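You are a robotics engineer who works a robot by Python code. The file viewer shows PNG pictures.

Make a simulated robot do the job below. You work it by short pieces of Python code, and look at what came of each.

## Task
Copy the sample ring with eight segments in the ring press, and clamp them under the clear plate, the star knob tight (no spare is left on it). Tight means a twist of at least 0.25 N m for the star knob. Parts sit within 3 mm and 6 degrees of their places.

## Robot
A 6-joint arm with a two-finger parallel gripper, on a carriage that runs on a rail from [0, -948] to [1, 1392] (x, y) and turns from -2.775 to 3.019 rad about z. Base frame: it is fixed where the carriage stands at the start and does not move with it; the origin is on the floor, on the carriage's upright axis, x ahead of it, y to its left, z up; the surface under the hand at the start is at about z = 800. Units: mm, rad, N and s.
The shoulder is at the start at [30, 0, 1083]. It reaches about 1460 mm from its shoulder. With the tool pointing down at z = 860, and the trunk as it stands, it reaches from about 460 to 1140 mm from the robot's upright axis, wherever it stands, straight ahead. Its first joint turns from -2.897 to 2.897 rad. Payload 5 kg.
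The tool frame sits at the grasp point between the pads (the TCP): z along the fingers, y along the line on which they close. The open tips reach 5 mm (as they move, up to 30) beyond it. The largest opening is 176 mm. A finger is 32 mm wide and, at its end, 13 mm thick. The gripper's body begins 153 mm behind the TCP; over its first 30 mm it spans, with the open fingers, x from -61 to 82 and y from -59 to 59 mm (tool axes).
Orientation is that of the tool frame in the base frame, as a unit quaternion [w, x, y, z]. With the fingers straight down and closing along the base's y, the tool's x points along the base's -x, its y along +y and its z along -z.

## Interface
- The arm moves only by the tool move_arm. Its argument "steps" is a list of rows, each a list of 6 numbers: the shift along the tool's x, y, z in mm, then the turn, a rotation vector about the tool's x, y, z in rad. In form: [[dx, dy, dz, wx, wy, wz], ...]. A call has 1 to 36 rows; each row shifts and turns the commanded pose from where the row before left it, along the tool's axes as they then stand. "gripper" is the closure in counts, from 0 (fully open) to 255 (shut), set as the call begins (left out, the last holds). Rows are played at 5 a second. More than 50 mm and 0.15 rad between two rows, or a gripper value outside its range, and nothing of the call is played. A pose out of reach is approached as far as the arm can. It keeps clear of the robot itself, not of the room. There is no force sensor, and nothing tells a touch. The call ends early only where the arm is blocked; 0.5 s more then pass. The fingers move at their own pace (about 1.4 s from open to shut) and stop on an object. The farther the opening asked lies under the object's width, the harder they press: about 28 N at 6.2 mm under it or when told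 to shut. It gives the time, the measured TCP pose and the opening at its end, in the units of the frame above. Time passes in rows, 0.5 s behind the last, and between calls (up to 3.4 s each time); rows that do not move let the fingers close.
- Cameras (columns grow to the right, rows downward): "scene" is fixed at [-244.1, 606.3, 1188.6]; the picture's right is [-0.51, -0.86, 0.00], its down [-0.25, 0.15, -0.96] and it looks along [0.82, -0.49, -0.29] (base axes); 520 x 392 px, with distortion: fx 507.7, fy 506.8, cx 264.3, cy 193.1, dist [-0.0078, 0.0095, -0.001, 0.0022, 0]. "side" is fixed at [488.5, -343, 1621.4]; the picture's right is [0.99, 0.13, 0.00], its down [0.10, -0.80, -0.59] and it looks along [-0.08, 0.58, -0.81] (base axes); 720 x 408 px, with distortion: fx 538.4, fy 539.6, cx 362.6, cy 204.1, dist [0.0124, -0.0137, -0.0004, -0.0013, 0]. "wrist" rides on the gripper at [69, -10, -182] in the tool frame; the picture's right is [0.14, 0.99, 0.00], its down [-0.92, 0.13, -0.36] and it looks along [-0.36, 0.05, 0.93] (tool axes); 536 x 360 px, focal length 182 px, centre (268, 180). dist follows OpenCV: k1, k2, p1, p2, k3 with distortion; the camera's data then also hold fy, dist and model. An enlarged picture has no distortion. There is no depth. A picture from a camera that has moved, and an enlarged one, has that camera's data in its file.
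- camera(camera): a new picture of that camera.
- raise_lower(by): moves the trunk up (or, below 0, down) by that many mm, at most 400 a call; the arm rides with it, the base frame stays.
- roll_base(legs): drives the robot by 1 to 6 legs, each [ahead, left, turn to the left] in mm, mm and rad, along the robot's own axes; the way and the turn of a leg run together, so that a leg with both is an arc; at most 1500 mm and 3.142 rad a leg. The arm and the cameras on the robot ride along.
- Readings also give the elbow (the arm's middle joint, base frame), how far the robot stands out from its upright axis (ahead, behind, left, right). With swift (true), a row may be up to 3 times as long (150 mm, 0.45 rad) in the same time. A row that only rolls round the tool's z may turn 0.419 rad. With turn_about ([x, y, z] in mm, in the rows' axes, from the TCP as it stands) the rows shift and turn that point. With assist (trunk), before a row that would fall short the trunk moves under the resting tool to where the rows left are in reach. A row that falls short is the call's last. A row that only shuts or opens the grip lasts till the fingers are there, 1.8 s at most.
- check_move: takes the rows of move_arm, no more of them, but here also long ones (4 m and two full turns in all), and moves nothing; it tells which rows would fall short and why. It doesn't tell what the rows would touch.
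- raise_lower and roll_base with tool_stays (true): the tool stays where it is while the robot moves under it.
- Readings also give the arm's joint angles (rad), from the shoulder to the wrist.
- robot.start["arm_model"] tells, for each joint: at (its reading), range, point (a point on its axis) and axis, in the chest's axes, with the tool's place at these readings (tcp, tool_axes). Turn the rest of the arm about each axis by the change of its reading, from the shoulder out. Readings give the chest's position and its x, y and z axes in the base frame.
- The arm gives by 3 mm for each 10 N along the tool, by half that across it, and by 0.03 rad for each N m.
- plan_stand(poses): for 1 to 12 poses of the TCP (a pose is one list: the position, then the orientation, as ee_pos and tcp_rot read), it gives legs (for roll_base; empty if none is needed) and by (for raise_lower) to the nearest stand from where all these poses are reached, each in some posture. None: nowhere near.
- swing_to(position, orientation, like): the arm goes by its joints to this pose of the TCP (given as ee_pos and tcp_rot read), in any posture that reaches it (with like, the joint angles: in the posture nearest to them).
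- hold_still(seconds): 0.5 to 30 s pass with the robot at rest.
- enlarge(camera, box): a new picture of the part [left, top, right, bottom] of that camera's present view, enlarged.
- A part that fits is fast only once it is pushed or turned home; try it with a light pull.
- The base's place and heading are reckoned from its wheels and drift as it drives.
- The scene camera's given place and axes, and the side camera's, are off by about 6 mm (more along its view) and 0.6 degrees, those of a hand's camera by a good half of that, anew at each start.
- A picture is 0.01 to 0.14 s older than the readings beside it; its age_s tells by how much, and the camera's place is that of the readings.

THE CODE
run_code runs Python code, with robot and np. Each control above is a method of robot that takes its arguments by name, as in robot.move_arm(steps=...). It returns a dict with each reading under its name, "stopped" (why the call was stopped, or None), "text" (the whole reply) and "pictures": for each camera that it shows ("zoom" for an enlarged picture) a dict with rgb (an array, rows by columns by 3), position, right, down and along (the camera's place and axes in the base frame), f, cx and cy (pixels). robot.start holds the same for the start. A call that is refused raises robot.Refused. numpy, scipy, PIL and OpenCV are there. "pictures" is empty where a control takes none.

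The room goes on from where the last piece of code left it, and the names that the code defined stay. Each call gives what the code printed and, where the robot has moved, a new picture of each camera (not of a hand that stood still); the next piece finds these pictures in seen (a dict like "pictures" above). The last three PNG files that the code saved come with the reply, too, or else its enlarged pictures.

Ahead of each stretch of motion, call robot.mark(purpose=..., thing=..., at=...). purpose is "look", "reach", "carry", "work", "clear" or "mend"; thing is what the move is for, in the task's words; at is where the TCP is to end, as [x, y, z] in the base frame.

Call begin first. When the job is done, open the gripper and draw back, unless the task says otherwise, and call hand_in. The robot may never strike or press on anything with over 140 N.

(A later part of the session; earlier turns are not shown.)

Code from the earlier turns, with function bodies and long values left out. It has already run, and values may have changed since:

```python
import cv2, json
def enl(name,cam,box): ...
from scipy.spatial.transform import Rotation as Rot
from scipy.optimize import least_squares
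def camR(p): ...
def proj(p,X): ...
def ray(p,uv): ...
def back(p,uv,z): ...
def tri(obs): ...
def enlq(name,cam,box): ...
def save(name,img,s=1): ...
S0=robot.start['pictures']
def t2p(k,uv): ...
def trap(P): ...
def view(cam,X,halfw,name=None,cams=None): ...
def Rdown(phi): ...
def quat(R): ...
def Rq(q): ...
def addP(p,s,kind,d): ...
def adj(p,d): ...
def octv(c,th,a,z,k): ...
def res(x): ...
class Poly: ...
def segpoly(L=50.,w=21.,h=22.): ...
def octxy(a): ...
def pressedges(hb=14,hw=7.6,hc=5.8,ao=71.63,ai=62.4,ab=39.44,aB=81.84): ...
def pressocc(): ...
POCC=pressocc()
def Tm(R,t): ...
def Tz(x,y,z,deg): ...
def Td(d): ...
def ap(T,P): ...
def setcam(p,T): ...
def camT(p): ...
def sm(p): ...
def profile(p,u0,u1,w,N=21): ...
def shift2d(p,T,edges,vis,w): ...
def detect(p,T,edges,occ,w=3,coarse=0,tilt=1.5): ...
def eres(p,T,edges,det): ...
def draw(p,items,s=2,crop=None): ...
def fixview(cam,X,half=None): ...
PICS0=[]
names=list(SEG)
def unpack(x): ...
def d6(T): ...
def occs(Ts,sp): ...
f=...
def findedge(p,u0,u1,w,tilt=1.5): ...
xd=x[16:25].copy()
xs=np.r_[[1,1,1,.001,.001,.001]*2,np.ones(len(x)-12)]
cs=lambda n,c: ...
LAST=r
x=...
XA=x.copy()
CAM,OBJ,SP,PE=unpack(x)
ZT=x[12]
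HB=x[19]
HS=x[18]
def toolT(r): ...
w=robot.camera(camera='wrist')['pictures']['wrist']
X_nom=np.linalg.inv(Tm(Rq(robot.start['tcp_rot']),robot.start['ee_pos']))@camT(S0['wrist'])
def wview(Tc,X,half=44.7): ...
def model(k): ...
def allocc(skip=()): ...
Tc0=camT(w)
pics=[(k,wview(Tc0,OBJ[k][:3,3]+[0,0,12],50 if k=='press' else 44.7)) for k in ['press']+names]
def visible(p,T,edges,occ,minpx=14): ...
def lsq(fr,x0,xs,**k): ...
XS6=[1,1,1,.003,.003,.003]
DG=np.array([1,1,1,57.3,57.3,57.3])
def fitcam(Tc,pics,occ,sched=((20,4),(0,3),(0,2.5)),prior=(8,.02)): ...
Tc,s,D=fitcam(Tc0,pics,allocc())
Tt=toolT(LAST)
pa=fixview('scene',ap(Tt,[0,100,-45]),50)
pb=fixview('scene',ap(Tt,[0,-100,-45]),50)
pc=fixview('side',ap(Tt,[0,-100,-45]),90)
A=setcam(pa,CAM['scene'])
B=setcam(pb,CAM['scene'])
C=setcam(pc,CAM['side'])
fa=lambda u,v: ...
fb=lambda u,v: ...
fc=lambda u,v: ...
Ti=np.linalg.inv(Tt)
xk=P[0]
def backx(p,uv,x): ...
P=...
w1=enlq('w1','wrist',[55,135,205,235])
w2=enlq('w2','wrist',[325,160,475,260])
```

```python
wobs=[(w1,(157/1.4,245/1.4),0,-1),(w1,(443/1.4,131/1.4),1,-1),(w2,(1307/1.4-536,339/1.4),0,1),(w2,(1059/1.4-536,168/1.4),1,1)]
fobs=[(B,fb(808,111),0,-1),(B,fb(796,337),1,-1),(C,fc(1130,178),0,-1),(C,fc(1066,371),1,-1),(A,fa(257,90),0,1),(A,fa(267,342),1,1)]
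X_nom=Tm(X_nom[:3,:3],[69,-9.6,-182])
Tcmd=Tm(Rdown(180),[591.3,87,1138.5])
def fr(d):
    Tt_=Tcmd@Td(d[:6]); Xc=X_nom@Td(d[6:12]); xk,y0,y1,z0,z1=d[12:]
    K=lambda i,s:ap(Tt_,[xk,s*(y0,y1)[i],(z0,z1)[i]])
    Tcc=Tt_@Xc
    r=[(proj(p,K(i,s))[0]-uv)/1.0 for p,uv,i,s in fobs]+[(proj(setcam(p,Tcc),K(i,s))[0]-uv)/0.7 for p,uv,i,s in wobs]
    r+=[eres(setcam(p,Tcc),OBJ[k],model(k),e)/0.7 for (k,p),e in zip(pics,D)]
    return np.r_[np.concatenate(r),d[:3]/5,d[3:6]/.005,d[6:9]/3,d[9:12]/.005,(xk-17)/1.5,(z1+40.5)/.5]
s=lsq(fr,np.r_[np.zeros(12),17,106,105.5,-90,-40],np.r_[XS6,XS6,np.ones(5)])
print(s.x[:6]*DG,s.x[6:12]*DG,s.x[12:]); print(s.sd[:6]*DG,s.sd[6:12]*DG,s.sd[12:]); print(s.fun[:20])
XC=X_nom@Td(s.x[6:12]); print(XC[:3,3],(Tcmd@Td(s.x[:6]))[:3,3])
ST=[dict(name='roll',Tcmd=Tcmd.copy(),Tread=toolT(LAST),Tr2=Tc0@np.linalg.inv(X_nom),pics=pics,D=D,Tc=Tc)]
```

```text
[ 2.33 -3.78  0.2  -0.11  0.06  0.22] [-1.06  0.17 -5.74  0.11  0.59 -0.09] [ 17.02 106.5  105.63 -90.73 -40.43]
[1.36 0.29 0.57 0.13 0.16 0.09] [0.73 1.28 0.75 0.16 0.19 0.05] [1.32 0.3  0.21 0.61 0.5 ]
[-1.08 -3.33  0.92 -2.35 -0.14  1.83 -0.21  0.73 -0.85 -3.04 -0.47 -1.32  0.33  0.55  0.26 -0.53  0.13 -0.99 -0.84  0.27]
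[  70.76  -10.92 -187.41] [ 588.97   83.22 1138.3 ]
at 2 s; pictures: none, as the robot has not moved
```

```python
CUR=np.array([589.0,83.2,1138.3,180.0])   # commanded pose in my picture frame: x,y,z,heading of tool x
def TC(c): return Tm(Rdown(c[3]),c[:3])
def dense(way,blend):
    way=[np.array(w,float) for w in way]; pts=[way[0]]
    for i in range(1,len(way)-1):
        a,b,c=way[i-1],way[i],way[i+1]; la,lc=np.linalg.norm((b-a)[:3]),np.linalg.norm((c-b)[:3])
        bl=blend[i-1] if hasattr(blend,'__len__') else blend
        fa_=min(0.5 if i>1 else 0.8,bl/max(la,1e-6)); fc_=min(0.5 if i<len(way)-2 else 0.8,bl/max(lc,1e-6))
        p0,p2=b+(a-b)*fa_,b+(c-b)*fc_
        pts+=list(np.linspace(pts[-1],p0,30)[1:])
        pts+=[(1-t)**2*p0+2*t*(1-t)*b+t*t*p2 for t in np.linspace(0,1,30)[1:]]
    pts+=list(np.linspace(pts[-1],way[-1],30)[1:]); return np.array(pts)
def plan(way,v=42,w=8.2,blend=30,ramp=2.0,n=None):
    P=dense([CUR]+list(way),blend); d=np.diff(P,axis=0)
    ds=np.maximum(np.linalg.norm(d[:,:3],axis=1)/v,abs(d[:,3])/w)+1e-9; S=np.r_[0,np.cumsum(ds)]
    N=n or max(2,int(np.ceil(S[-1]+ramp))); rp=min(ramp,N/2)
    t=np.linspace(0,N,N*50+1); vel=np.minimum(1,np.minimum(t,N-t)/rp); u=np.cumsum(vel); u=(u-u[0])/(u[-1]-u[0])
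    return np.c_[tuple(np.interp(u[50::50]*S[-1],S,P[:,i]) for i in range(4))]
def rows(Q,c=None):
    c=CUR if c is None else c; out=[]
    for q in Q:
        out.append([float(a) for a in np.r_[Rdown(c[3]).T@(q[:3]-c[:3]),0,0,-np.radians(q[3]-c[3])]]); c=q
    return out
LOG=[]
def play(Q,grip=None,show=True):
    global CUR,LAST
    kw={} if grip is None else {'gripper':int(grip)}
    r=robot.move_arm(steps=rows(Q),**kw); LAST=r; CUR=np.array(Q[-1],float)
    R=Rq(r['tcp_rot']); e=Rot.from_matrix(R@Rdown(CUR[3]).T).as_rotvec()
    LOG.append((CUR.copy(),r['ee_pos'],r['tcp_rot'],r['grip_width']))
    if show or r['stopped']: print('t',r['time'],'n',len(Q),'cmd',CUR,'read-cmd',np.array(r['ee_pos'])-CUR[:3],np.degrees(e),'w',r['grip_width'],'J',r['joint angles'],'stop',r['stopped'])
    if r['stopped']: print(r['text']); raise RuntimeError('stopped')
    return r
def go(way,grip=None,**k): return play(plan(way,**k),grip)
def segst(k): T=OBJ[k]; return T[0,3],T[1,3],np.degrees(np.arctan2(T[1,0],T[0,0]))
x_,y_,n_=segst('D3')
Q=plan([[x_,y_,930,n_+90],[x_,y_,ZT+11+30+35,n_+90]])
print(robot.check_move(steps=rows(Q))['text'])
robot.mark(purpose='reach',thing='dark segment',at=[x_,y_,840])
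play(Q,190)
```

```text
every row is in reach
t 4.7 n 12 cmd [544.56  72.82 875.32 114.55] read-cmd [1.54 5.48 0.48] [0.22 0.13 0.1 ] w 44.9 J [-0.606, 0.557, 0.0, 2.126, 0.012, 0.459, 1.735] stop None
at 5 s; pictures: scene, wrist, side
```

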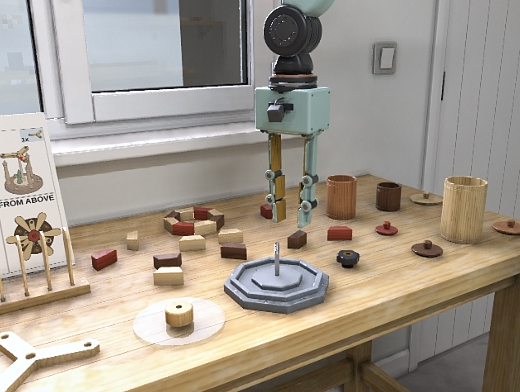

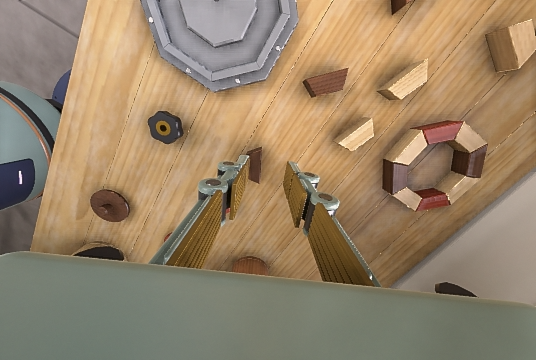

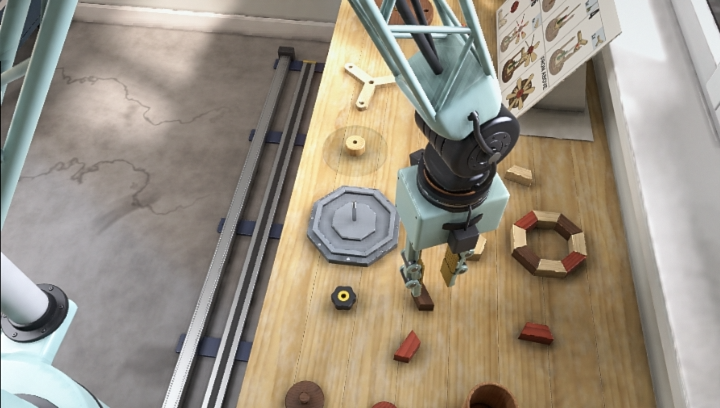

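```python
pa=fixview('scene',[544,73,845],60); pb=fixview('side',[544,73,835],80)
Tc0=TC(CUR)@XC; pw=wview(Tc0,[544,73,820],70)
it=[(OBJ['D3'],SP.edges,[],(0,255,0))]
save('a',draw(setcam(pa,CAM['scene']),it,1.6)); save('b',draw(setcam(pb,CAM['side']),it,1.4)); save('c',draw(setcam(pw,Tc0),it,1.6))
```

```text
at 5 s; pictures: a.png, b.png, c.png
```

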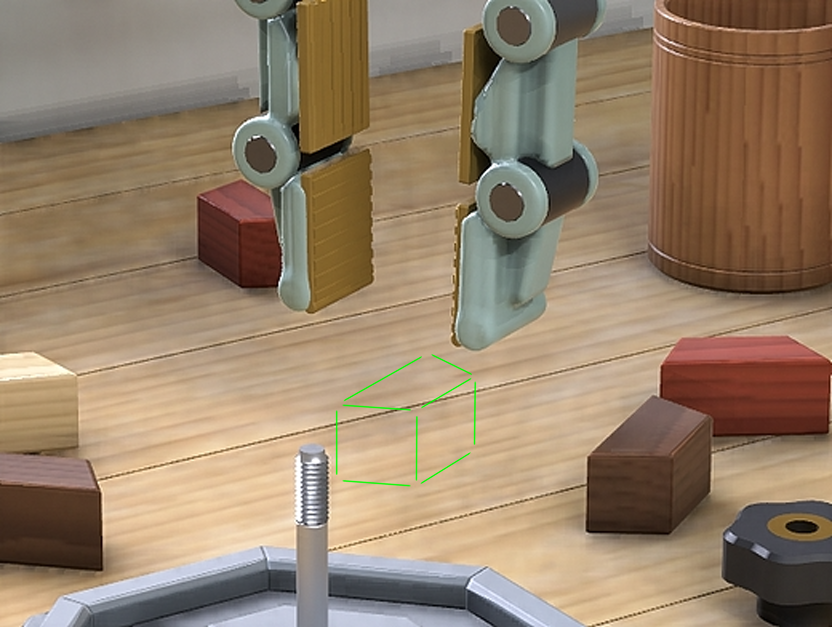

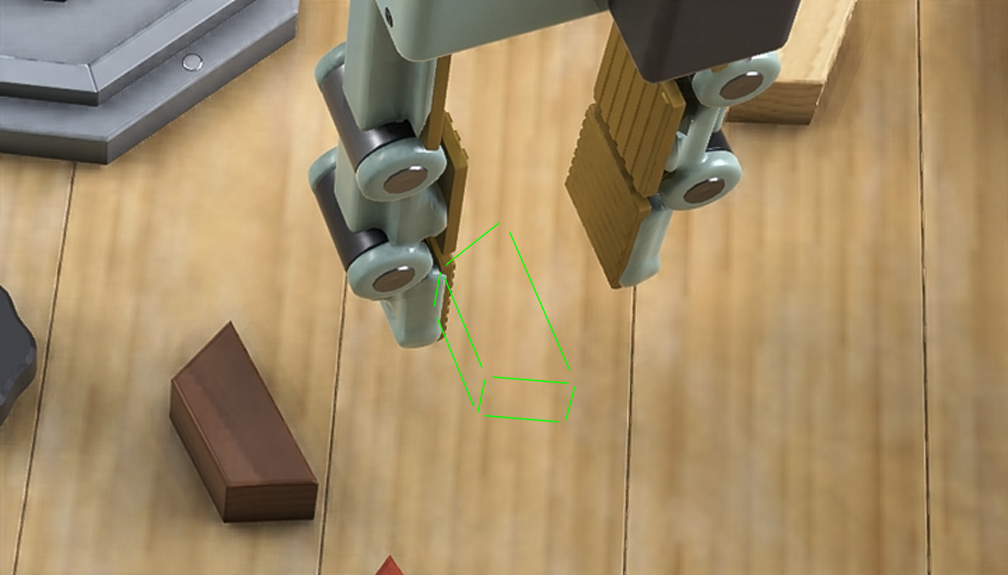

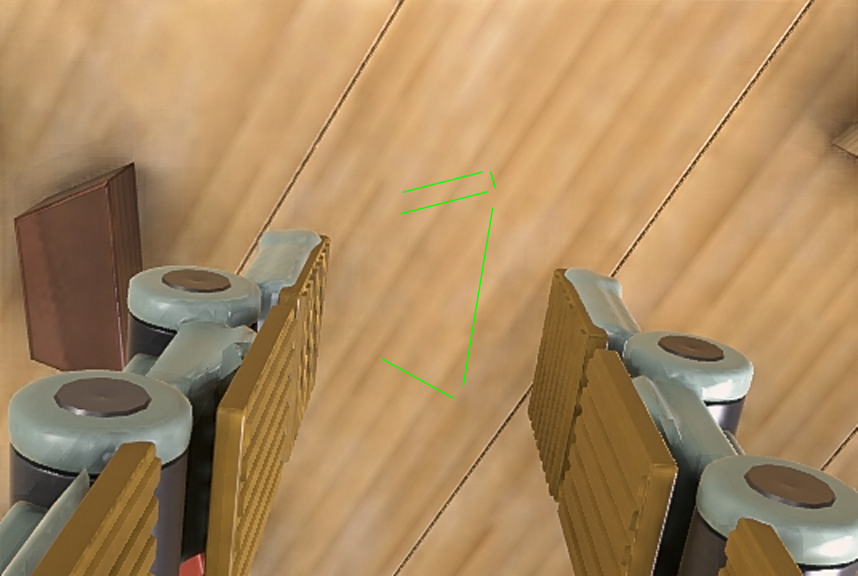

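```python
def fingers(Tt,wd,tip=29.5):
    O=[]
    for s in (1,-1):
        def box(x,y0,y1,z0,z1):
            ys=sorted([s*y0,s*y1]); O.append((Poly([(-x,ys[0]),(x,ys[0]),(x,ys[1]),(-x,ys[1])],z0,z1),Tt))
        box(17.5,wd/2-1,wd/2+15,-30,tip+1.5); box(19.5,wd/2-1,wd/2+31,-160,tip-33)
    O.append((Poly([(-63,-61),(58,-61),(58,61),(-63,61)],-330,-151),Tt))
    return O
def fitseg(k,obs,occ,sched=((25,4),(0,3),(0,2.5)),z=None):
    T=OBJ[k]; v=np.array([T[0,3],T[1,3],np.degrees(np.arctan2(T[1,0],T[0,0]))]); z=T[2,3] if z is None else z; v0=v.copy()
    for co,w in sched:
        T=Tz(v[0],v[1],z,v[2]); D=[detect(p,T,SP.edges,occ,w,co,2.5 if co else 1.5) for p in obs]
        s=lsq(lambda v:np.r_[np.concatenate([eres(p,Tz(v[0],v[1],z,v[2]),SP.edges,d)/0.7 for p,d in zip(obs,D)]),(v-v0)/5],v,[1,1,1]); v=s.x
    return v,s
rs=robot.camera(camera='side'); print(rs['text'])
P=back(setcam(pb,CAM['side']),np.array([(231,321),(317,484),(226,486),(172,381)])/1.4,ZT+HS); r=trap(P); print(r)
OBJ['D3']=Tz(r[4][0],r[4][1],ZT,r[5])
fo=fingers(TC(CUR),45)
for k in names:
    c=OBJ[k][:3,3]+[0,0,12]; obs=[setcam(fixview(cm,c),CAM[cm]) for cm in CAM]
    v,s=fitseg(k,obs,allocc()+fo,sched=((0,4),(0,2.5)))
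    print(k,v,v-segst(k),len(s.fun),np.median(abs(s.fun)).round(2))
    if k=='D3': OBJ[k]=Tz(v[0],v[1],ZT,v[2])
ks=['press','D3','D2','L3','L4','L2']
pics=[(k,wview(Tc0,OBJ[k][:3,3]+[0,0,12],80 if k=='press' else 44.7)) for k in ks]
Tc,s,D=fitcam(Tc0,pics,allocc()+fo); print(len(s.fun),np.median(abs(s.fun)),s.sd*DG)
Tv=Tc@np.linalg.inv(XC); print('tool seen - cmd',Tv[:3,3]-CUR[:3],np.degrees(Rot.from_matrix(Tv[:3,:3]@Rdown(CUR[3]).T).as_rotvec()))
ST.append(dict(name='h1',Tcmd=TC(CUR),Tread=toolT(LAST),pics=pics,D=D,Tc=Tc,OBJ=dict(OBJ)))
A=setcam(pa,CAM['scene']);B=setcam(pb,CAM['side'])
print(ap(np.linalg.inv(Tv),[back(A,(295/1.6,311/1.6),846)[0]]))
save('o',rs['pictures']['side']['rgb'])
```

```text
taken
(np.float64(50.04329963744032), np.float64(31.90346661255765), np.float64(21.28342777889251), np.float64(23.081241454399056), array([478.74,  34.2 , 822.49]), np.float64(31.61490866904685))
L1 [512.95 343.09 151.53] [0.25 0.21 1.47] 17 0.28
D1 [567.83 325.15 -16.29] [ 0.24 -0.16  0.07] 23 0.22
R1 [ 644.3   422.21 -148.39] [ 0.21 -0.13 -0.19] 21 0.29
L2 [ 704.26  347.95 -109.37] [ 0.23  0.14 -1.33] 13 0.48
L3 [630.02 251.77 161.02] [ 0.23 -0.02  0.19] 17 0.8
L4 [623.1  171.6  162.23] [0.19 0.18 0.45] 19 0.53
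D2 [548.97 198.75 136.93] [-0.01 -0.03  0.17] 17 0.06
D3 [478.98  34.66  31.31] [ 0.24  0.46 -0.31] 35 0.65
R2 [517.65 -25.21 150.77] [0.03 0.04 0.05] 35 0.27
R3 [715.69  25.63 -94.91] [ 0.11  0.08 -0.72] 27 0.32
62 0.780433894433626 [0.26 0.54 0.36 0.14 0.05 0.03]
tool seen - cmd [ 2.04  1.85 -6.03] [1.42 1.06 0.32]
[[18.57 25.63 23.69]]
at 5 s; pictures: o.png
```

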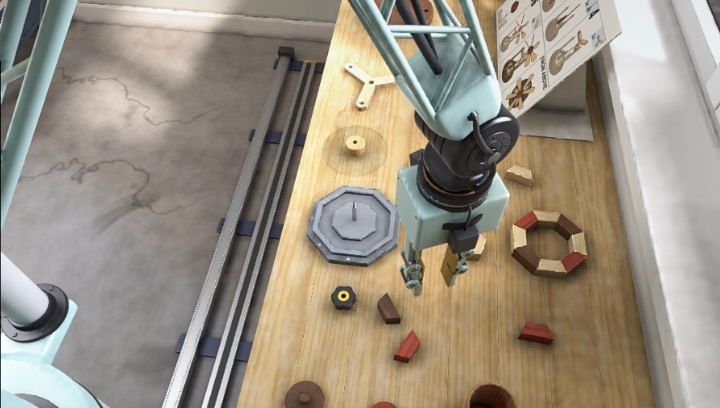

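```python
save('o',np.vstack([np.hstack([draw(setcam(pics[i][1],Tc),[(OBJ[k],model(k),allocc()+fo,(0,255,0)) for k in OBJ],1) for i in ii]) for ii in [(0,1),(2,5)]]))
print([(k,p['f'],len(d)) for (k,p),d in zip(pics,D)])
kobs=[(A,(260/1.6,153/1.6),1,1,1),(A,(508/1.6,203/1.6),1,-1,1),(A,(513/1.6,24/1.6),1,-1,0),(B,(394/1.4,278/1.4),-1,-1,1),(B,(406/1.4,179/1.4),-1,-1,0),(B,(704/1.4,189/1.4),-1,1,1),(B,(740/1.4,86/1.4),-1,1,0)]
def fr(d):
    T=TC(CUR)@Td(d[:6]); xk,y0,y1,z0,z1=d[6:]
    return np.r_[np.concatenate([proj(p,ap(T,[sx*xk,sy*(y0,y1)[i],(z0,z1)[i]]))[0]-uv for p,uv,sx,sy,i in kobs]),d[:2]/5,d[2]/.5,d[3:6]/.01]
s=lsq(fr,np.r_[np.zeros(6),17,40,40,-66,-16],np.r_[XS6,np.ones(5)]); print(s.x[:6]*DG,s.x[6:],s.sd[:6]*DG,s.sd[6:],s.fun)
print((TC(CUR)@Td(s.x[:6]))[:3,3]-CUR[:3])
```

```text
[('press', 609.8, 3), ('D3', 1091.7, 3), ('D2', 1091.7, 3), ('L3', 1091.7, 6), ('L4', 1090.7, 7), ('L2', 1091.7, 6)]
[ 2.42  0.09 -0.   -0.09  0.4   0.02] [ 16.42  41.43  40.59 -65.41 -15.25] [0.42 0.38 0.5  0.3  0.41 0.25] [0.54 0.25 0.23 0.73 0.76] [ 0.26  0.33 -0.54 -0.72  0.23  0.32 -0.34  0.2   0.14 -0.04  0.36  0.31 -0.16 -0.47  0.48  0.02 -0.   -0.16  0.7   0.04]
[-0.92  2.24  0.  ]
at 5 s; pictures: o.png
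```

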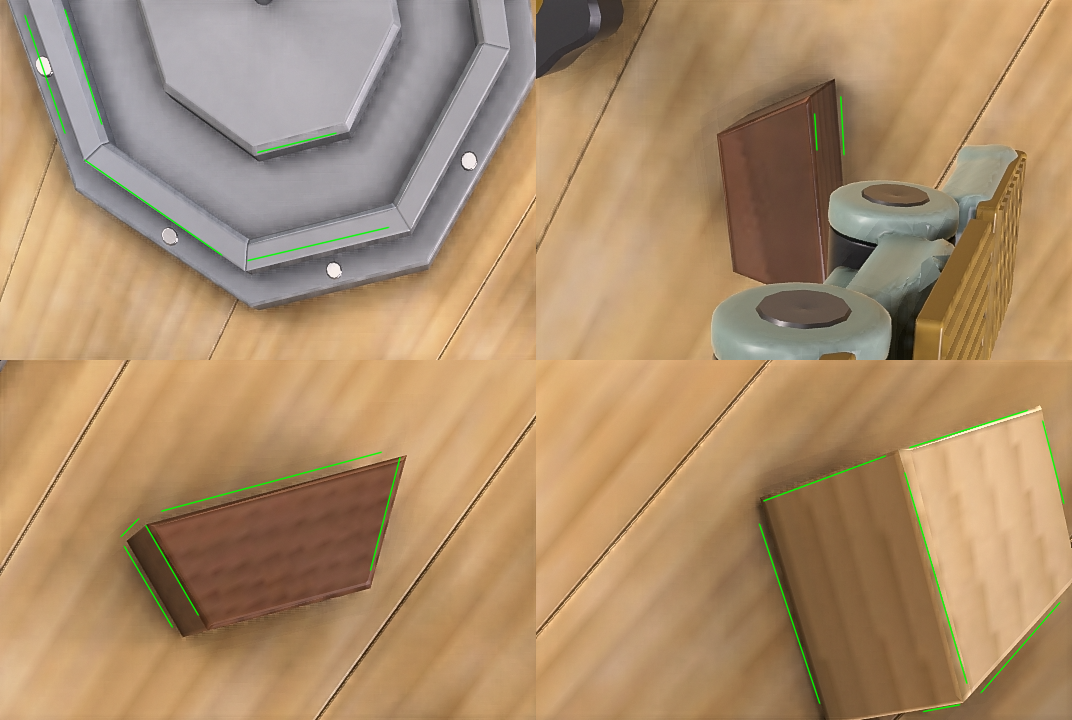

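```python
Tk=TC(CUR)@Td(s.x[:6]); KN45=s.x[6:].copy()
Tc,s,D=fitcam(Tk@XC,pics,allocc()+fo,sched=((0,7),(0,4),(0,2.5)),prior=(2,.006)); print(len(s.fun),np.median(abs(s.fun)),s.sd*DG)
Tv=Tc@np.linalg.inv(XC); print('tool seen - cmd',Tv[:3,3]-CUR[:3],np.degrees(Rot.from_matrix(Tv[:3,:3]@Rdown(CUR[3]).T).as_rotvec()))
save('o',np.vstack([np.hstack([draw(setcam(pics[i][1],Tc),[(OBJ[k],model(k),allocc()+fo,(0,255,0)) for k in OBJ],1) for i in ii]) for ii in [(0,1),(2,5)]]))
ST[-1].update(D=D,Tc=Tc,kobs=kobs)
```

```text
70 0.8247324958103284 [0.26 0.54 0.32 0.13 0.06 0.03]
tool seen - cmd [-1.12  2.14 -0.41] [0.2  0.26 0.06]
at 5 s; pictures: o.png
```

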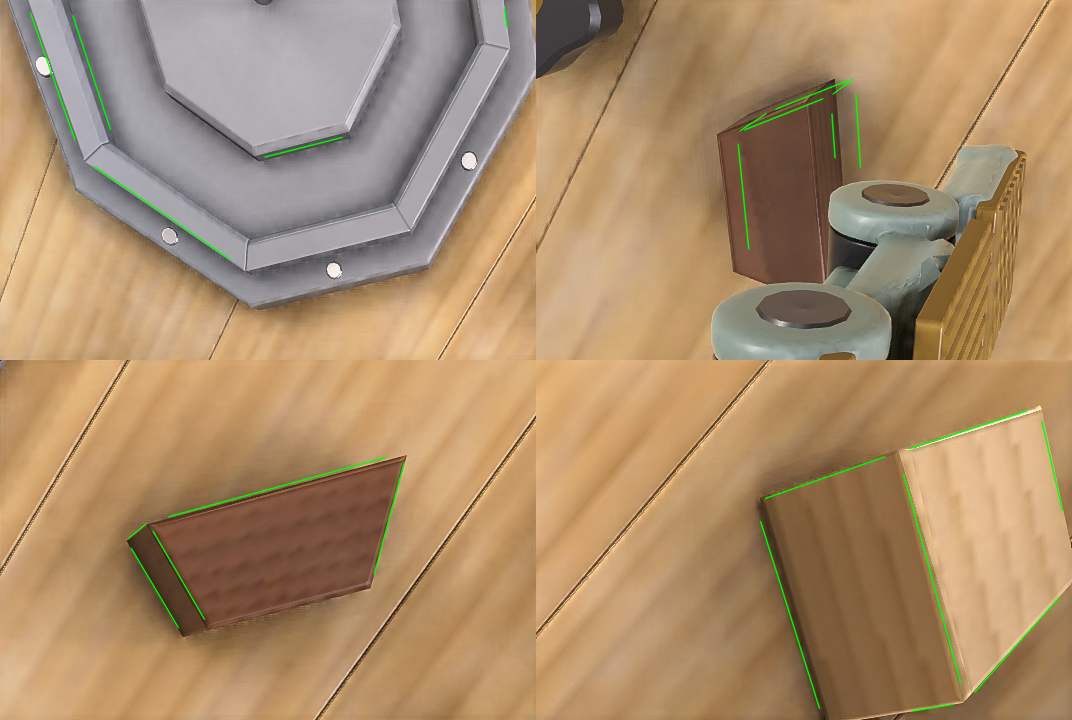

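```python
def corners(k):
    E=model(k); return np.unique(np.round(ap(OBJ[k],[e[0] for e in E if (k!='press' or e[4]=='wot')]),3),axis=0)
pk=[(0,[(86,160),(246,269),(411,231),(508,44)],(0,0),'t'),(1,[(718,133),(808,97),(733,270)],(536,0),'t'),(1,[(835,79)],(536,0),'b'),(2,[(149,524),(406,456),(371,587),(208,629)],(0,360),'t'),(2,[(127,540),(182,637)],(0,360),'b'),(5,[(901,450),(1041,406),(965,701)],(536,360),'t'),(5,[(759,500)],(536,360),'b')]
cor=[]
for i,L,o,tb in pk:
    k,p=pics[i]; Cn=corners(k); Cn=Cn[(Cn[:,2]>ZT+5)==(tb=='t')]; uv=proj(setcam(p,Tc),Cn)
    for a in L:
        a=np.array(a,float)-o; j=np.argmin(np.linalg.norm(uv-a,axis=1)); cor.append((p,Cn[j],a))
def pf(p,T,k): q=setcam(p,T); q['f']=p['f']*k; return q
for free in (0.0001,0.05):
    fr=lambda d:np.r_[np.concatenate([proj(pf(p,Tc@Td(d[:6]),1+d[6]),P)[0]-a for p,P,a in cor]),d[6]/free]
    s=lsq(fr,np.zeros(7),XS6+[.003]); print(s.x[:6]*DG,s.x[6]*100,s.sd[:6]*DG,s.sd[6]*100); print(s.fun.round(1))
    Tc2=Tc@Td(s.x[:6]); Xe=np.linalg.inv(Tk)@Tc2; print(Xe[:3,3],d6(np.linalg.inv(X_nom)@Xe)*DG)
```

```text
[ 0.36 -1.26  0.15 -0.21  0.01  0.03] 0.00028009415261240903 [0.53 1.35 0.76 0.33 0.12 0.06] 0.0100054878158354
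[-7.6 -2.8 -4.8 -0.1 -3.7 -2.3  0.2  1.7 16.8  1.5 20.5  0.3 16.1  1.9 17.9 -0.2 -2.6 -0.8  0.4 -4.  -0.5 -1.5 -0.1 -0.5 -2.   0.4 -0.4 -1.2 -0.5
  1.5  1.1 -0.1  2.7  1.3 -2.3  0.9  0. ]
[  72.25  -10.25 -186.32] [-0.19 -1.51 -5.23 -0.17  0.39 -0.24]
[ 1.08 -0.03 -3.94  0.14 -0.12 -0.01] 2.3608321414762274 [0.59 1.45 1.59 0.35 0.13 0.06] 0.819038468542033
[-7.3 -1.8 -5.3 -0.  -4.2 -2.1 -0.5  3.4 14.1  1.8 18.3  0.4 12.9  3.1 15.7  0.1 -3.2 -0.9 -0.  -3.9 -0.2 -1.9 -0.2 -0.8 -2.  -0.2  0.1 -1.8 -1.
  2.2  0.3  0.8  6.7  0.6  0.2  0.4  0.5]
[  72.69   -9.6  -190.58] [ 0.51 -0.29 -9.32  0.18  0.26 -0.28]
at 5 s; pictures: none, as the robot has not moved
```

```python
c=OBJ['D3'][:3,3]+[0,0,12]
o1=setcam(fixview('side',c),CAM['side']);o2=setcam(fixview('scene',c),CAM['scene']);o3=setcam(wview(Tc,c),Tc)
it=[(OBJ['D3'],SP.edges,[],(0,255,0))]
def cc(im,w=400,h=400): H,W=im.shape[:2]; return im[H//2-h//2:H//2+h//2,W//2-w//2:W//2+w//2]
save('o',np.hstack([cc(draw(o,it,2),500,560) for o in (o1,o2,o3)]))
print(back(setcam(pw,Tc),(134/1.6,163/1.6),ZT),back(setcam(pics[1][1],Tc),(835-536,79),ZT),corners('D3'))
print(o3['cx'],o3['cy'],pics[1][1]['cx'],pics[1][1]['cy'])
```

```text
[[471.17  58.55 799.32]] [[471.2   58.79 799.32]] [[461.43  42.98 799.32]
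 [461.43  42.98 822.49]
 [475.07  61.63 799.32]
 [475.07  61.63 822.49]
 [478.29  15.25 799.32]
 [478.29  15.25 822.49]
 [501.13  18.79 799.32]
 [501.13  18.79 822.49]]
594.8 283.1 595.4 294.5
at 5 s; pictures: o.png
```

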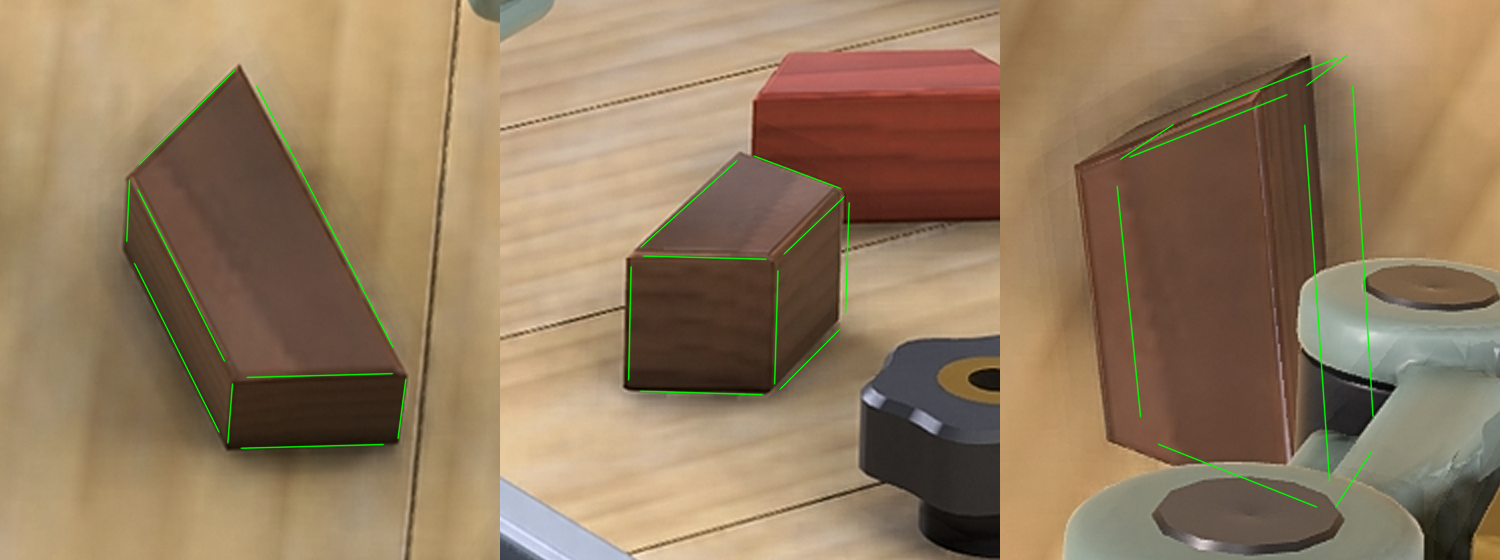

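```python
for free in (0.0001,0.05):
    fr=lambda d:np.r_[np.concatenate([proj(pf(p,Tc@Td(d[:6]),1+d[6]),P)[0]-a for p,P,a in cor]),d[6]/free]
    s=least_squares(fr,np.zeros(7),x_scale=XS6+[.003]); print(s.x[:6]*DG,s.x[6]*100); print(s.fun.round(1))
    Tc2=Tc@Td(s.x[:6]); Xe=np.linalg.inv(Tk)@Tc2; print(Xe[:3,3],d6(np.linalg.inv(X_nom)@Xe)*DG)
for k,p in pics: print(k,p['f'],p['cx'],p['cy'],p['position'],p['right'],p['along'])
w=robot.camera(camera='wrist')['pictures']['wrist']; print({a:b for a,b in w.items() if a!='rgb'})
save('o',draw(setcam(w,Tc),[(OBJ[k],model(k),[],(0,255,0)) for k in OBJ],3)[:720])
```

```text
[ 1.72  3.59  4.4   1.15 -0.02 -0.18] 0.0020813758448720546
[-11.   -5.9  -8.5  -2.6  -6.1  -4.3  -1.7   0.6   6.2   1.6  11.5   0.1   4.6   5.   10.3   1.8  -5.4  -3.6  -1.   -6.   -1.3  -3.1  -2.1  -2.3
  -4.6   0.9  -2.5  -0.1  -0.8   3.1   0.1   2.2   8.3   2.8  -3.8   5.8   0.2]
[  66.46   -8.01 -184.12] [ 1.22  3.32 -0.98  1.19  0.35 -0.45]
[ 1.63  1.86 -7.05  0.72 -0.04 -0.11] 5.058615877413596
[-10.8  -3.9  -8.6  -1.8  -6.2  -3.5  -2.1   3.1   5.2   1.9  10.9   0.3   3.4   5.3   8.5   0.2  -5.3  -2.6  -1.   -5.   -0.7  -2.9  -1.6  -2.1
  -3.6  -1.8  -0.9  -3.   -3.    4.7  -2.7   4.2   9.3   2.1   1.    2.    1. ]
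[  72.13   -8.98 -194.16] [  1.05   1.6  -12.43   0.76   0.34  -0.38]
press 609.8 436.8 602.8 [ 509.8  136.2 1057.6] [0.84 0.54 0.  ] [ 0.19 -0.3  -0.93]
D3 1091.7 595.4 294.5 [ 509.8  136.2 1057.6] [0.84 0.54 0.  ] [ 0.19 -0.3  -0.93]
D2 1091.7 -76.1 769.4 [ 509.8  136.2 1057.6] [0.84 0.54 0.  ] [ 0.19 -0.3  -0.93]
L3 1091.7 -545.6 772.4 [ 509.8  136.2 1057.6] [0.84 0.54 0.  ] [ 0.19 -0.3  -0.93]
L4 1090.7 -251.9 454.0 [ 509.8  136.2 1057.6] [0.84 0.54 0.  ] [ 0.19 -0.3  -0.93]
L2 1091.7 -1070.8 1008.0 [ 509.8  136.2 1057.6] [0.84 0.54 0.  ] [ 0.19 -0.3  -0.93]
{'position': array([ 509.8,  136.2, 1057.6]), 'right': array([0.84, 0.54, 0.  ]), 'down': array([ 0.5 , -0.79,  0.36]), 'along': array([ 0.19, -0.3 , -0.93]), 'f': 182.1, 'cx': 268.0, 'cy': 180.0, 'age_s': 0.079}
at 5 s; pictures: o.png
```

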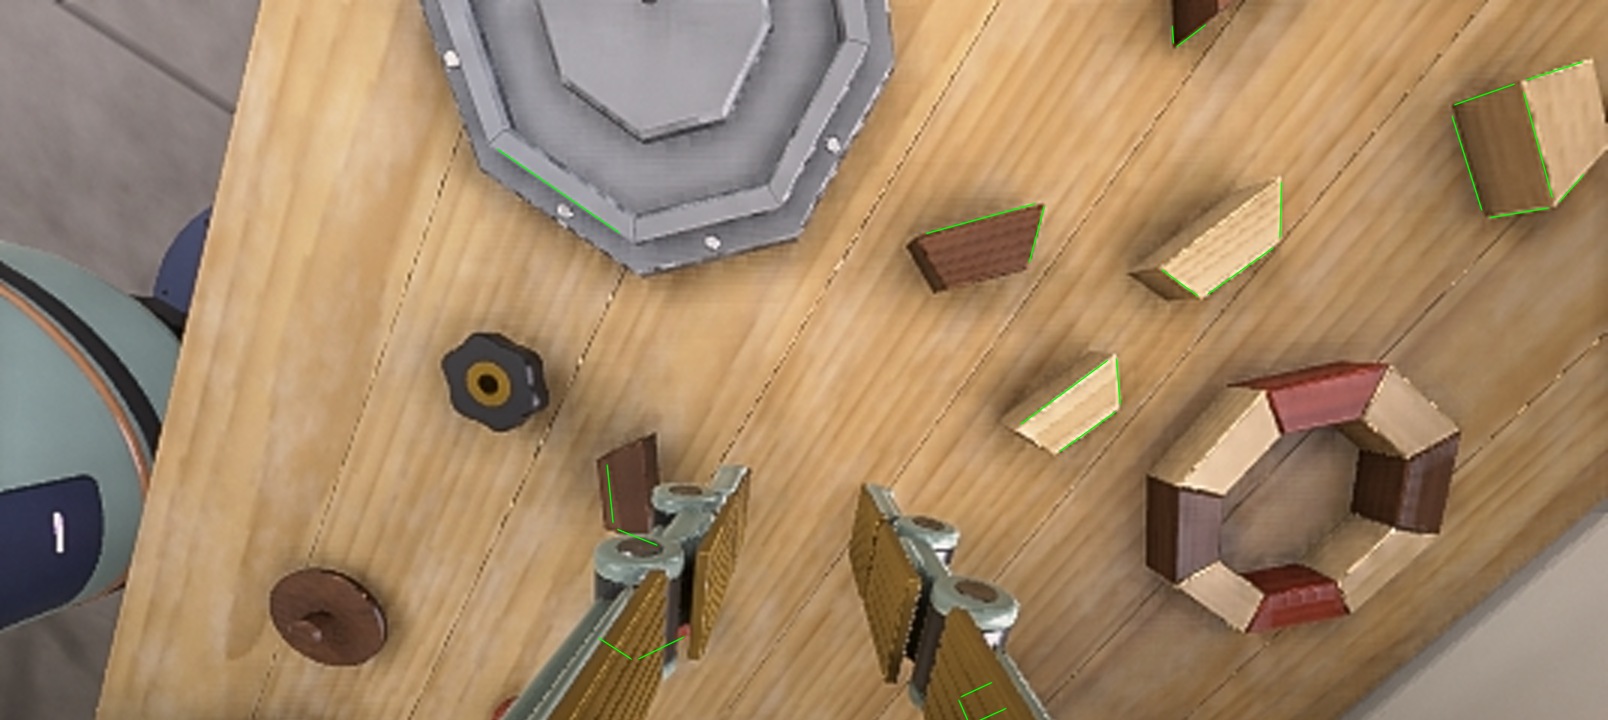

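```python
r=robot.hold_still(seconds=0.5); print(r['text']); LAST=r
o1=setcam(fixview('side',c,90),CAM['side']);o2=setcam(fixview('scene',c,70),CAM['scene']);o3=setcam(wview(Tc,c,80),Tc)
save('o',np.hstack([cc(draw(o,it,1),500,360) for o in (o1,o2,o3)]))
```

```text
time: 5.6
ee_pos: [546.3, 78.4, 875.9]
tcp_rot: [-0.002, 0.54, 0.842, 0.001]
grip_width: 44.9
joint angles: [-0.606, 0.557, 0.0, 2.128, 0.012, 0.457, 1.735]
elbow: [345.1, -65.4, 1612.8]
trunk travel left (down, up): [-50.0, 300.0]
robot x, y, heading: [-3.9, -279.7, -0.002]
stands out: [619.0, 247.0, 1904.0, 896.0]
chest position: [-0.7, -282.5, 1082.3]
chest axes: [[1.0, -0.0001, 0.0], [0.0001, 1.0, 0.0], [0.0, 0.0, 1.0]]
at 6 s; pictures: scene, wrist, side, o.png
```

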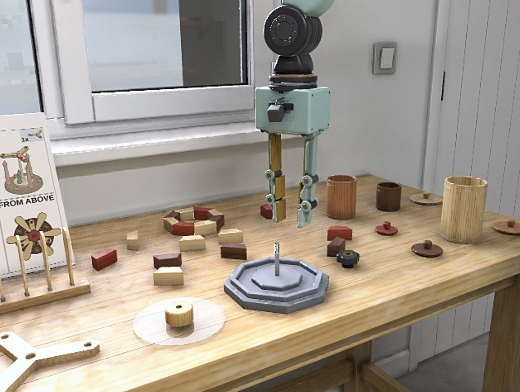

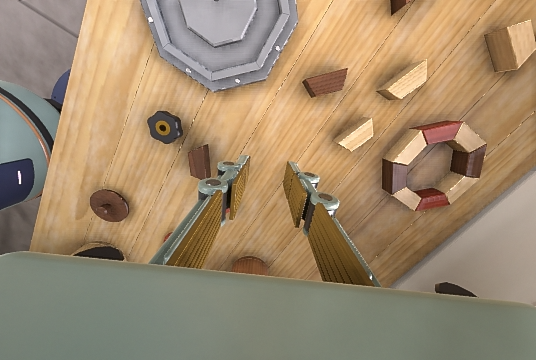

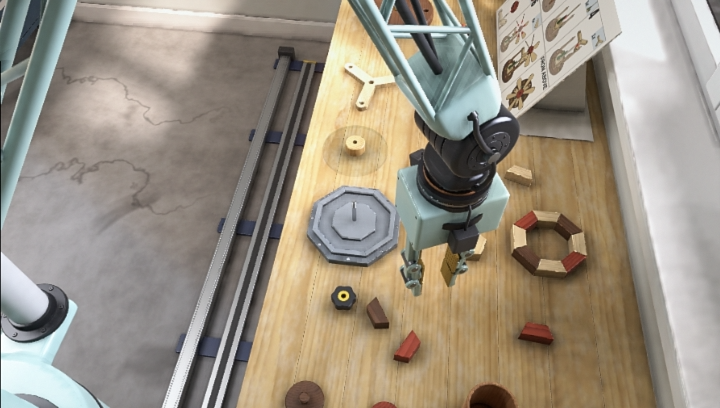

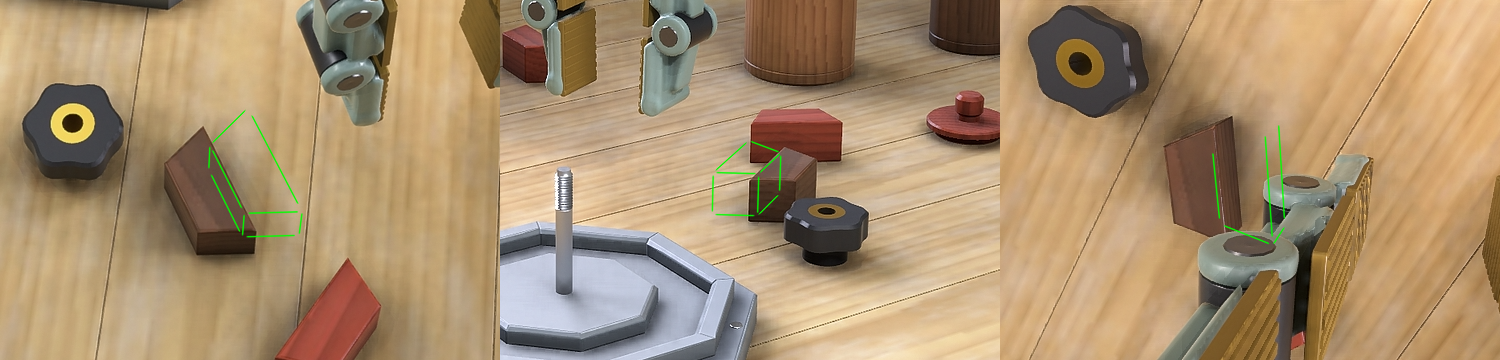

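```python
OBJ['D3']=Tz(461.5,23.5,ZT,32.5); c=OBJ['D3'][:3,3]+[0,0,12]
pics=[(k,wview(Tc0,OBJ[k][:3,3]+[0,0,12],80 if k=='press' else 44.7)) for k in ['press','D3','D2','L3','L4','L2']]
o1=setcam(fixview('side',c),CAM['side']);o2=setcam(fixview('scene',c),CAM['scene'])
v,s=fitseg('D3',[o1],fo); print(v,len(s.fun),np.median(abs(s.fun))); OBJ['D3']=Tz(v[0],v[1],ZT,v[2])
knobocc=[(Poly(octxy(21),0,24),Tz(404.6,45.8,ZT,0))]
v,s=fitseg('D3',[o1,o2],fo+knobocc,sched=((0,4),(0,2.5))); print(v,len(s.fun),np.median(abs(s.fun))); OBJ['D3']=Tz(v[0],v[1],ZT,v[2])
Tc,s,D=fitcam(Tk@XC,pics,allocc()+fo,sched=((14,4),(0,4),(0,2.5)),prior=(3,.008)); print(len(s.fun),np.median(abs(s.fun)),s.sd*DG)
Tv=Tc@np.linalg.inv(XC); print('tool seen - cmd',Tv[:3,3]-CUR[:3],np.degrees(Rot.from_matrix(Tv[:3,:3]@Rdown(CUR[3]).T).as_rotvec()))
save('o',np.vstack([np.hstack([draw(setcam(pics[i][1],Tc),[(OBJ[k],model(k),allocc()+fo,(0,255,0)) for k in OBJ],1) for i in ii]) for ii in [(0,1),(2,5)]]))
it=[(OBJ['D3'],SP.edges,[],(0,255,0))]
save('p',np.hstack([cc(draw(o,it,1.5),400,400) for o in (o1,o2)]))
```

```text
[461.5   24.36  31.16] 21 0.41092725321442564
[461.6   24.48  30.91] 37 0.6690225445345277
74 0.8985058522702947 [0.21 0.43 0.18 0.1  0.04 0.02]
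tool seen - cmd [-1.54  2.23  0.37] [ 0.15  0.34 -0.03]
at 6 s; pictures: o.png, p.png
```

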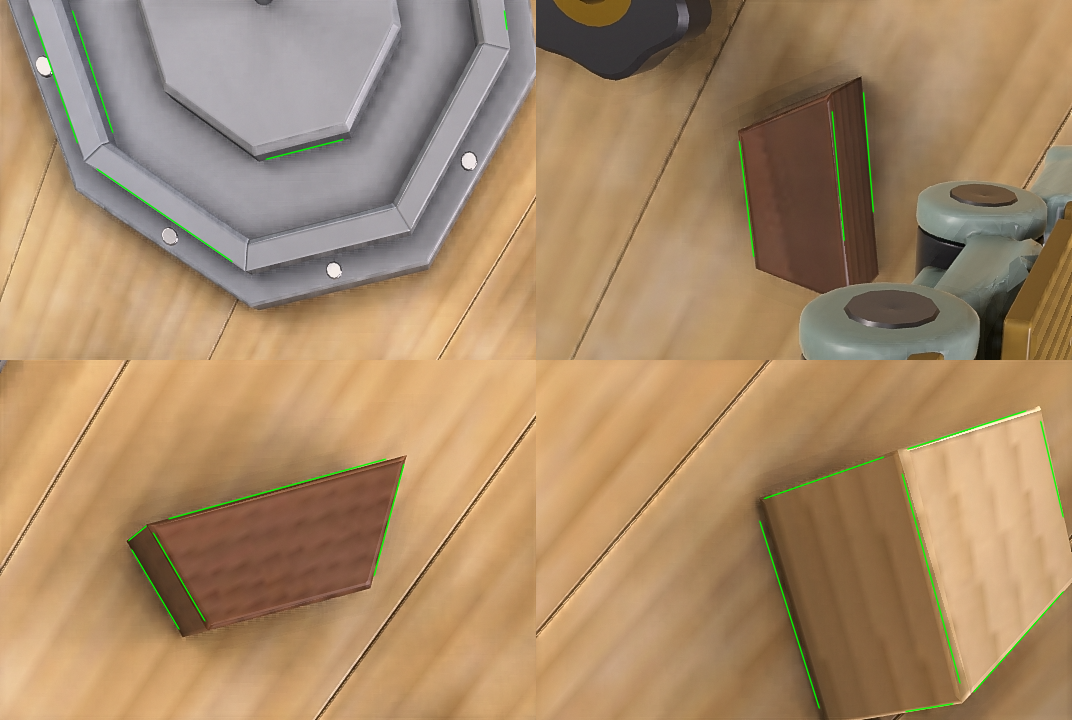

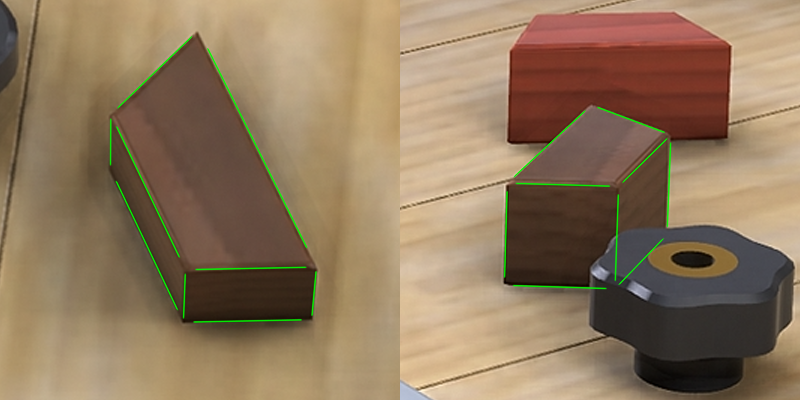

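```python
def dots(p,P,s=2):
    im=cv2.resize(p['rgb'],None,fx=s,fy=s,interpolation=cv2.INTER_CUBIC)
    for u in proj(p,P)*s-.5: cv2.circle(im,(int(u[0]*16),int(u[1]*16)),40,(255,0,0),-1,cv2.LINE_AA,4)
    return im
Pp=np.r_[corners('press'),ap(OBJ['press'],[octv((0,0),0,39.55,HB,k) for k in range(8)])]
save('o',dots(setcam(pics[0][1],Tc),Pp,2))
save('p',dots(setcam(fixview('side',OBJ['press'][:3,3]+[0,0,15],75),CAM['side']),Pp,1.4))
```

```text
at 6 s; pictures: o.png, p.png
```

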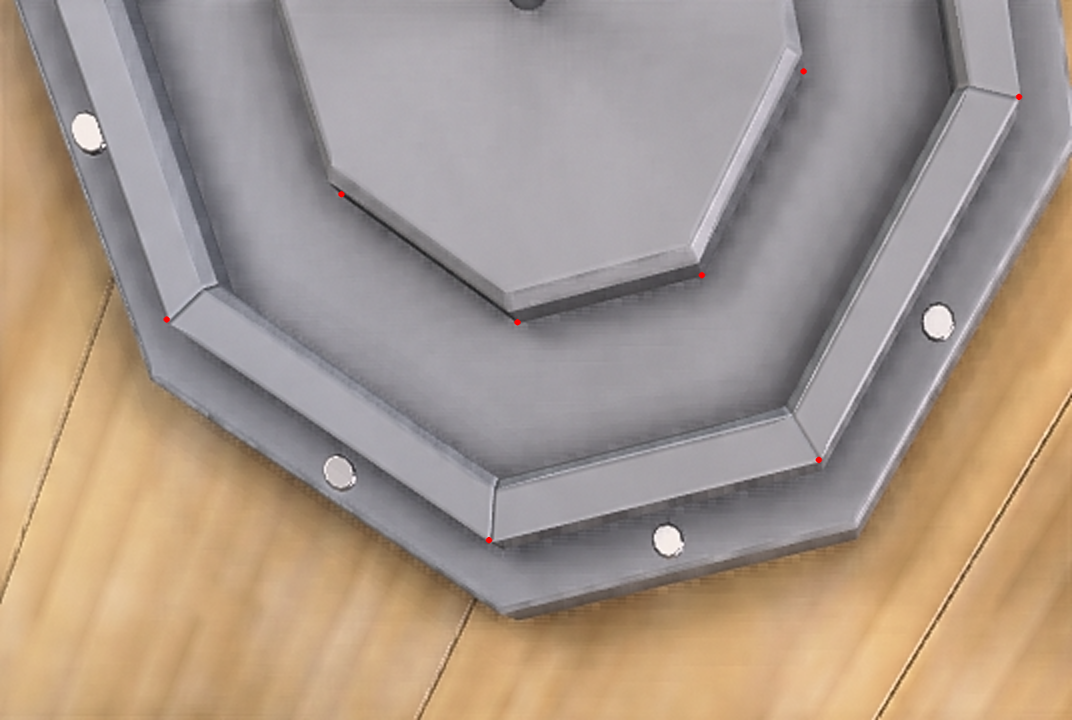

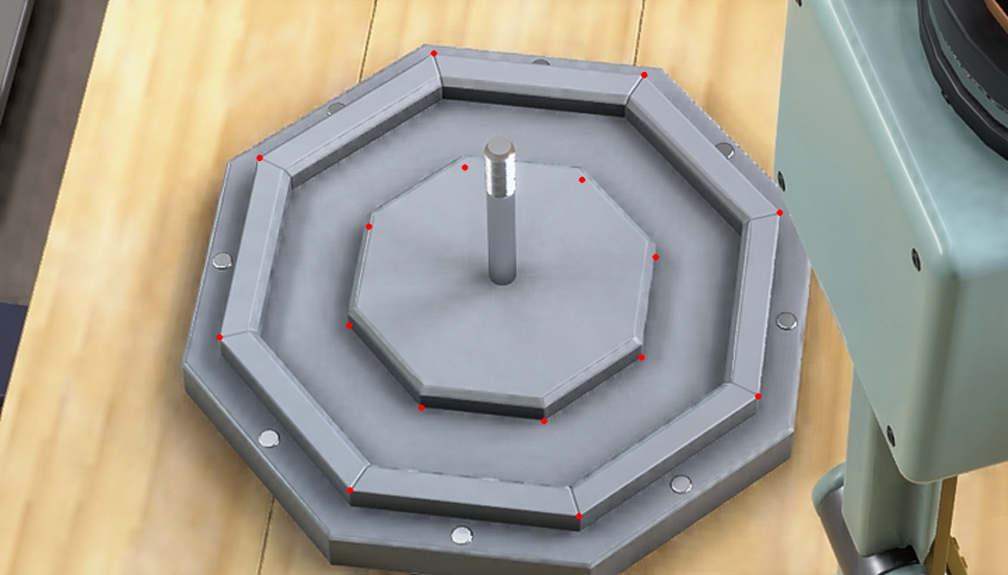

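```python
CUR[:3]+=[-1.2,2.2,0]
ST[-1].update(pics=pics,D=D,Tc=Tc,OBJ=dict(OBJ))
ZG=ZT+11.3+30.4
x_,y_,n_=segst('D3')
robot.mark(purpose='mend',thing='dark segment',at=[x_,y_,ZG])
go([[x_,y_,874,n_+90],[x_,y_,ZG,n_+90]],v=30,blend=14)
pa=fixview('scene',[x_,y_,835],60); pb=fixview('side',[x_,y_,835],80)
Tc0=TC(CUR)@XC; pw=wview(Tc0,[x_,y_,830],70)
it=[(OBJ['D3'],SP.edges,[],(0,255,0))]
K45=lambda T:ap(T,[[sx*KN45[0],sy*KN45[1+i],KN45[3+i]] for sx in(1,-1) for sy in(1,-1) for i in(0,1)])
def both(p,it,P,s):
    im=draw(p,it,s)
    for u in proj(p,P)*s-.5: cv2.circle(im,(int(u[0]*16),int(u[1]*16)),32,(255,0,0),-1,cv2.LINE_AA,4)
    return im
save('o',np.hstack([cc(both(o,it,K45(TC(CUR)),1.5),560,540) for o in (setcam(pa,CAM['scene']),setcam(pb,CAM['side']),setcam(pw,Tc0))]))
```

```text
t 7.5 n 7 cmd [461.6   24.48 841.02 120.91] read-cmd [5.3  1.92 0.58] [ 0.41  0.03 -0.09] w 44.9 J [-0.613, 0.538, 0.0, 2.347, 0.026, 0.253, 1.62] stop None
at 7 s; pictures: scene, wrist, side, o.png
```

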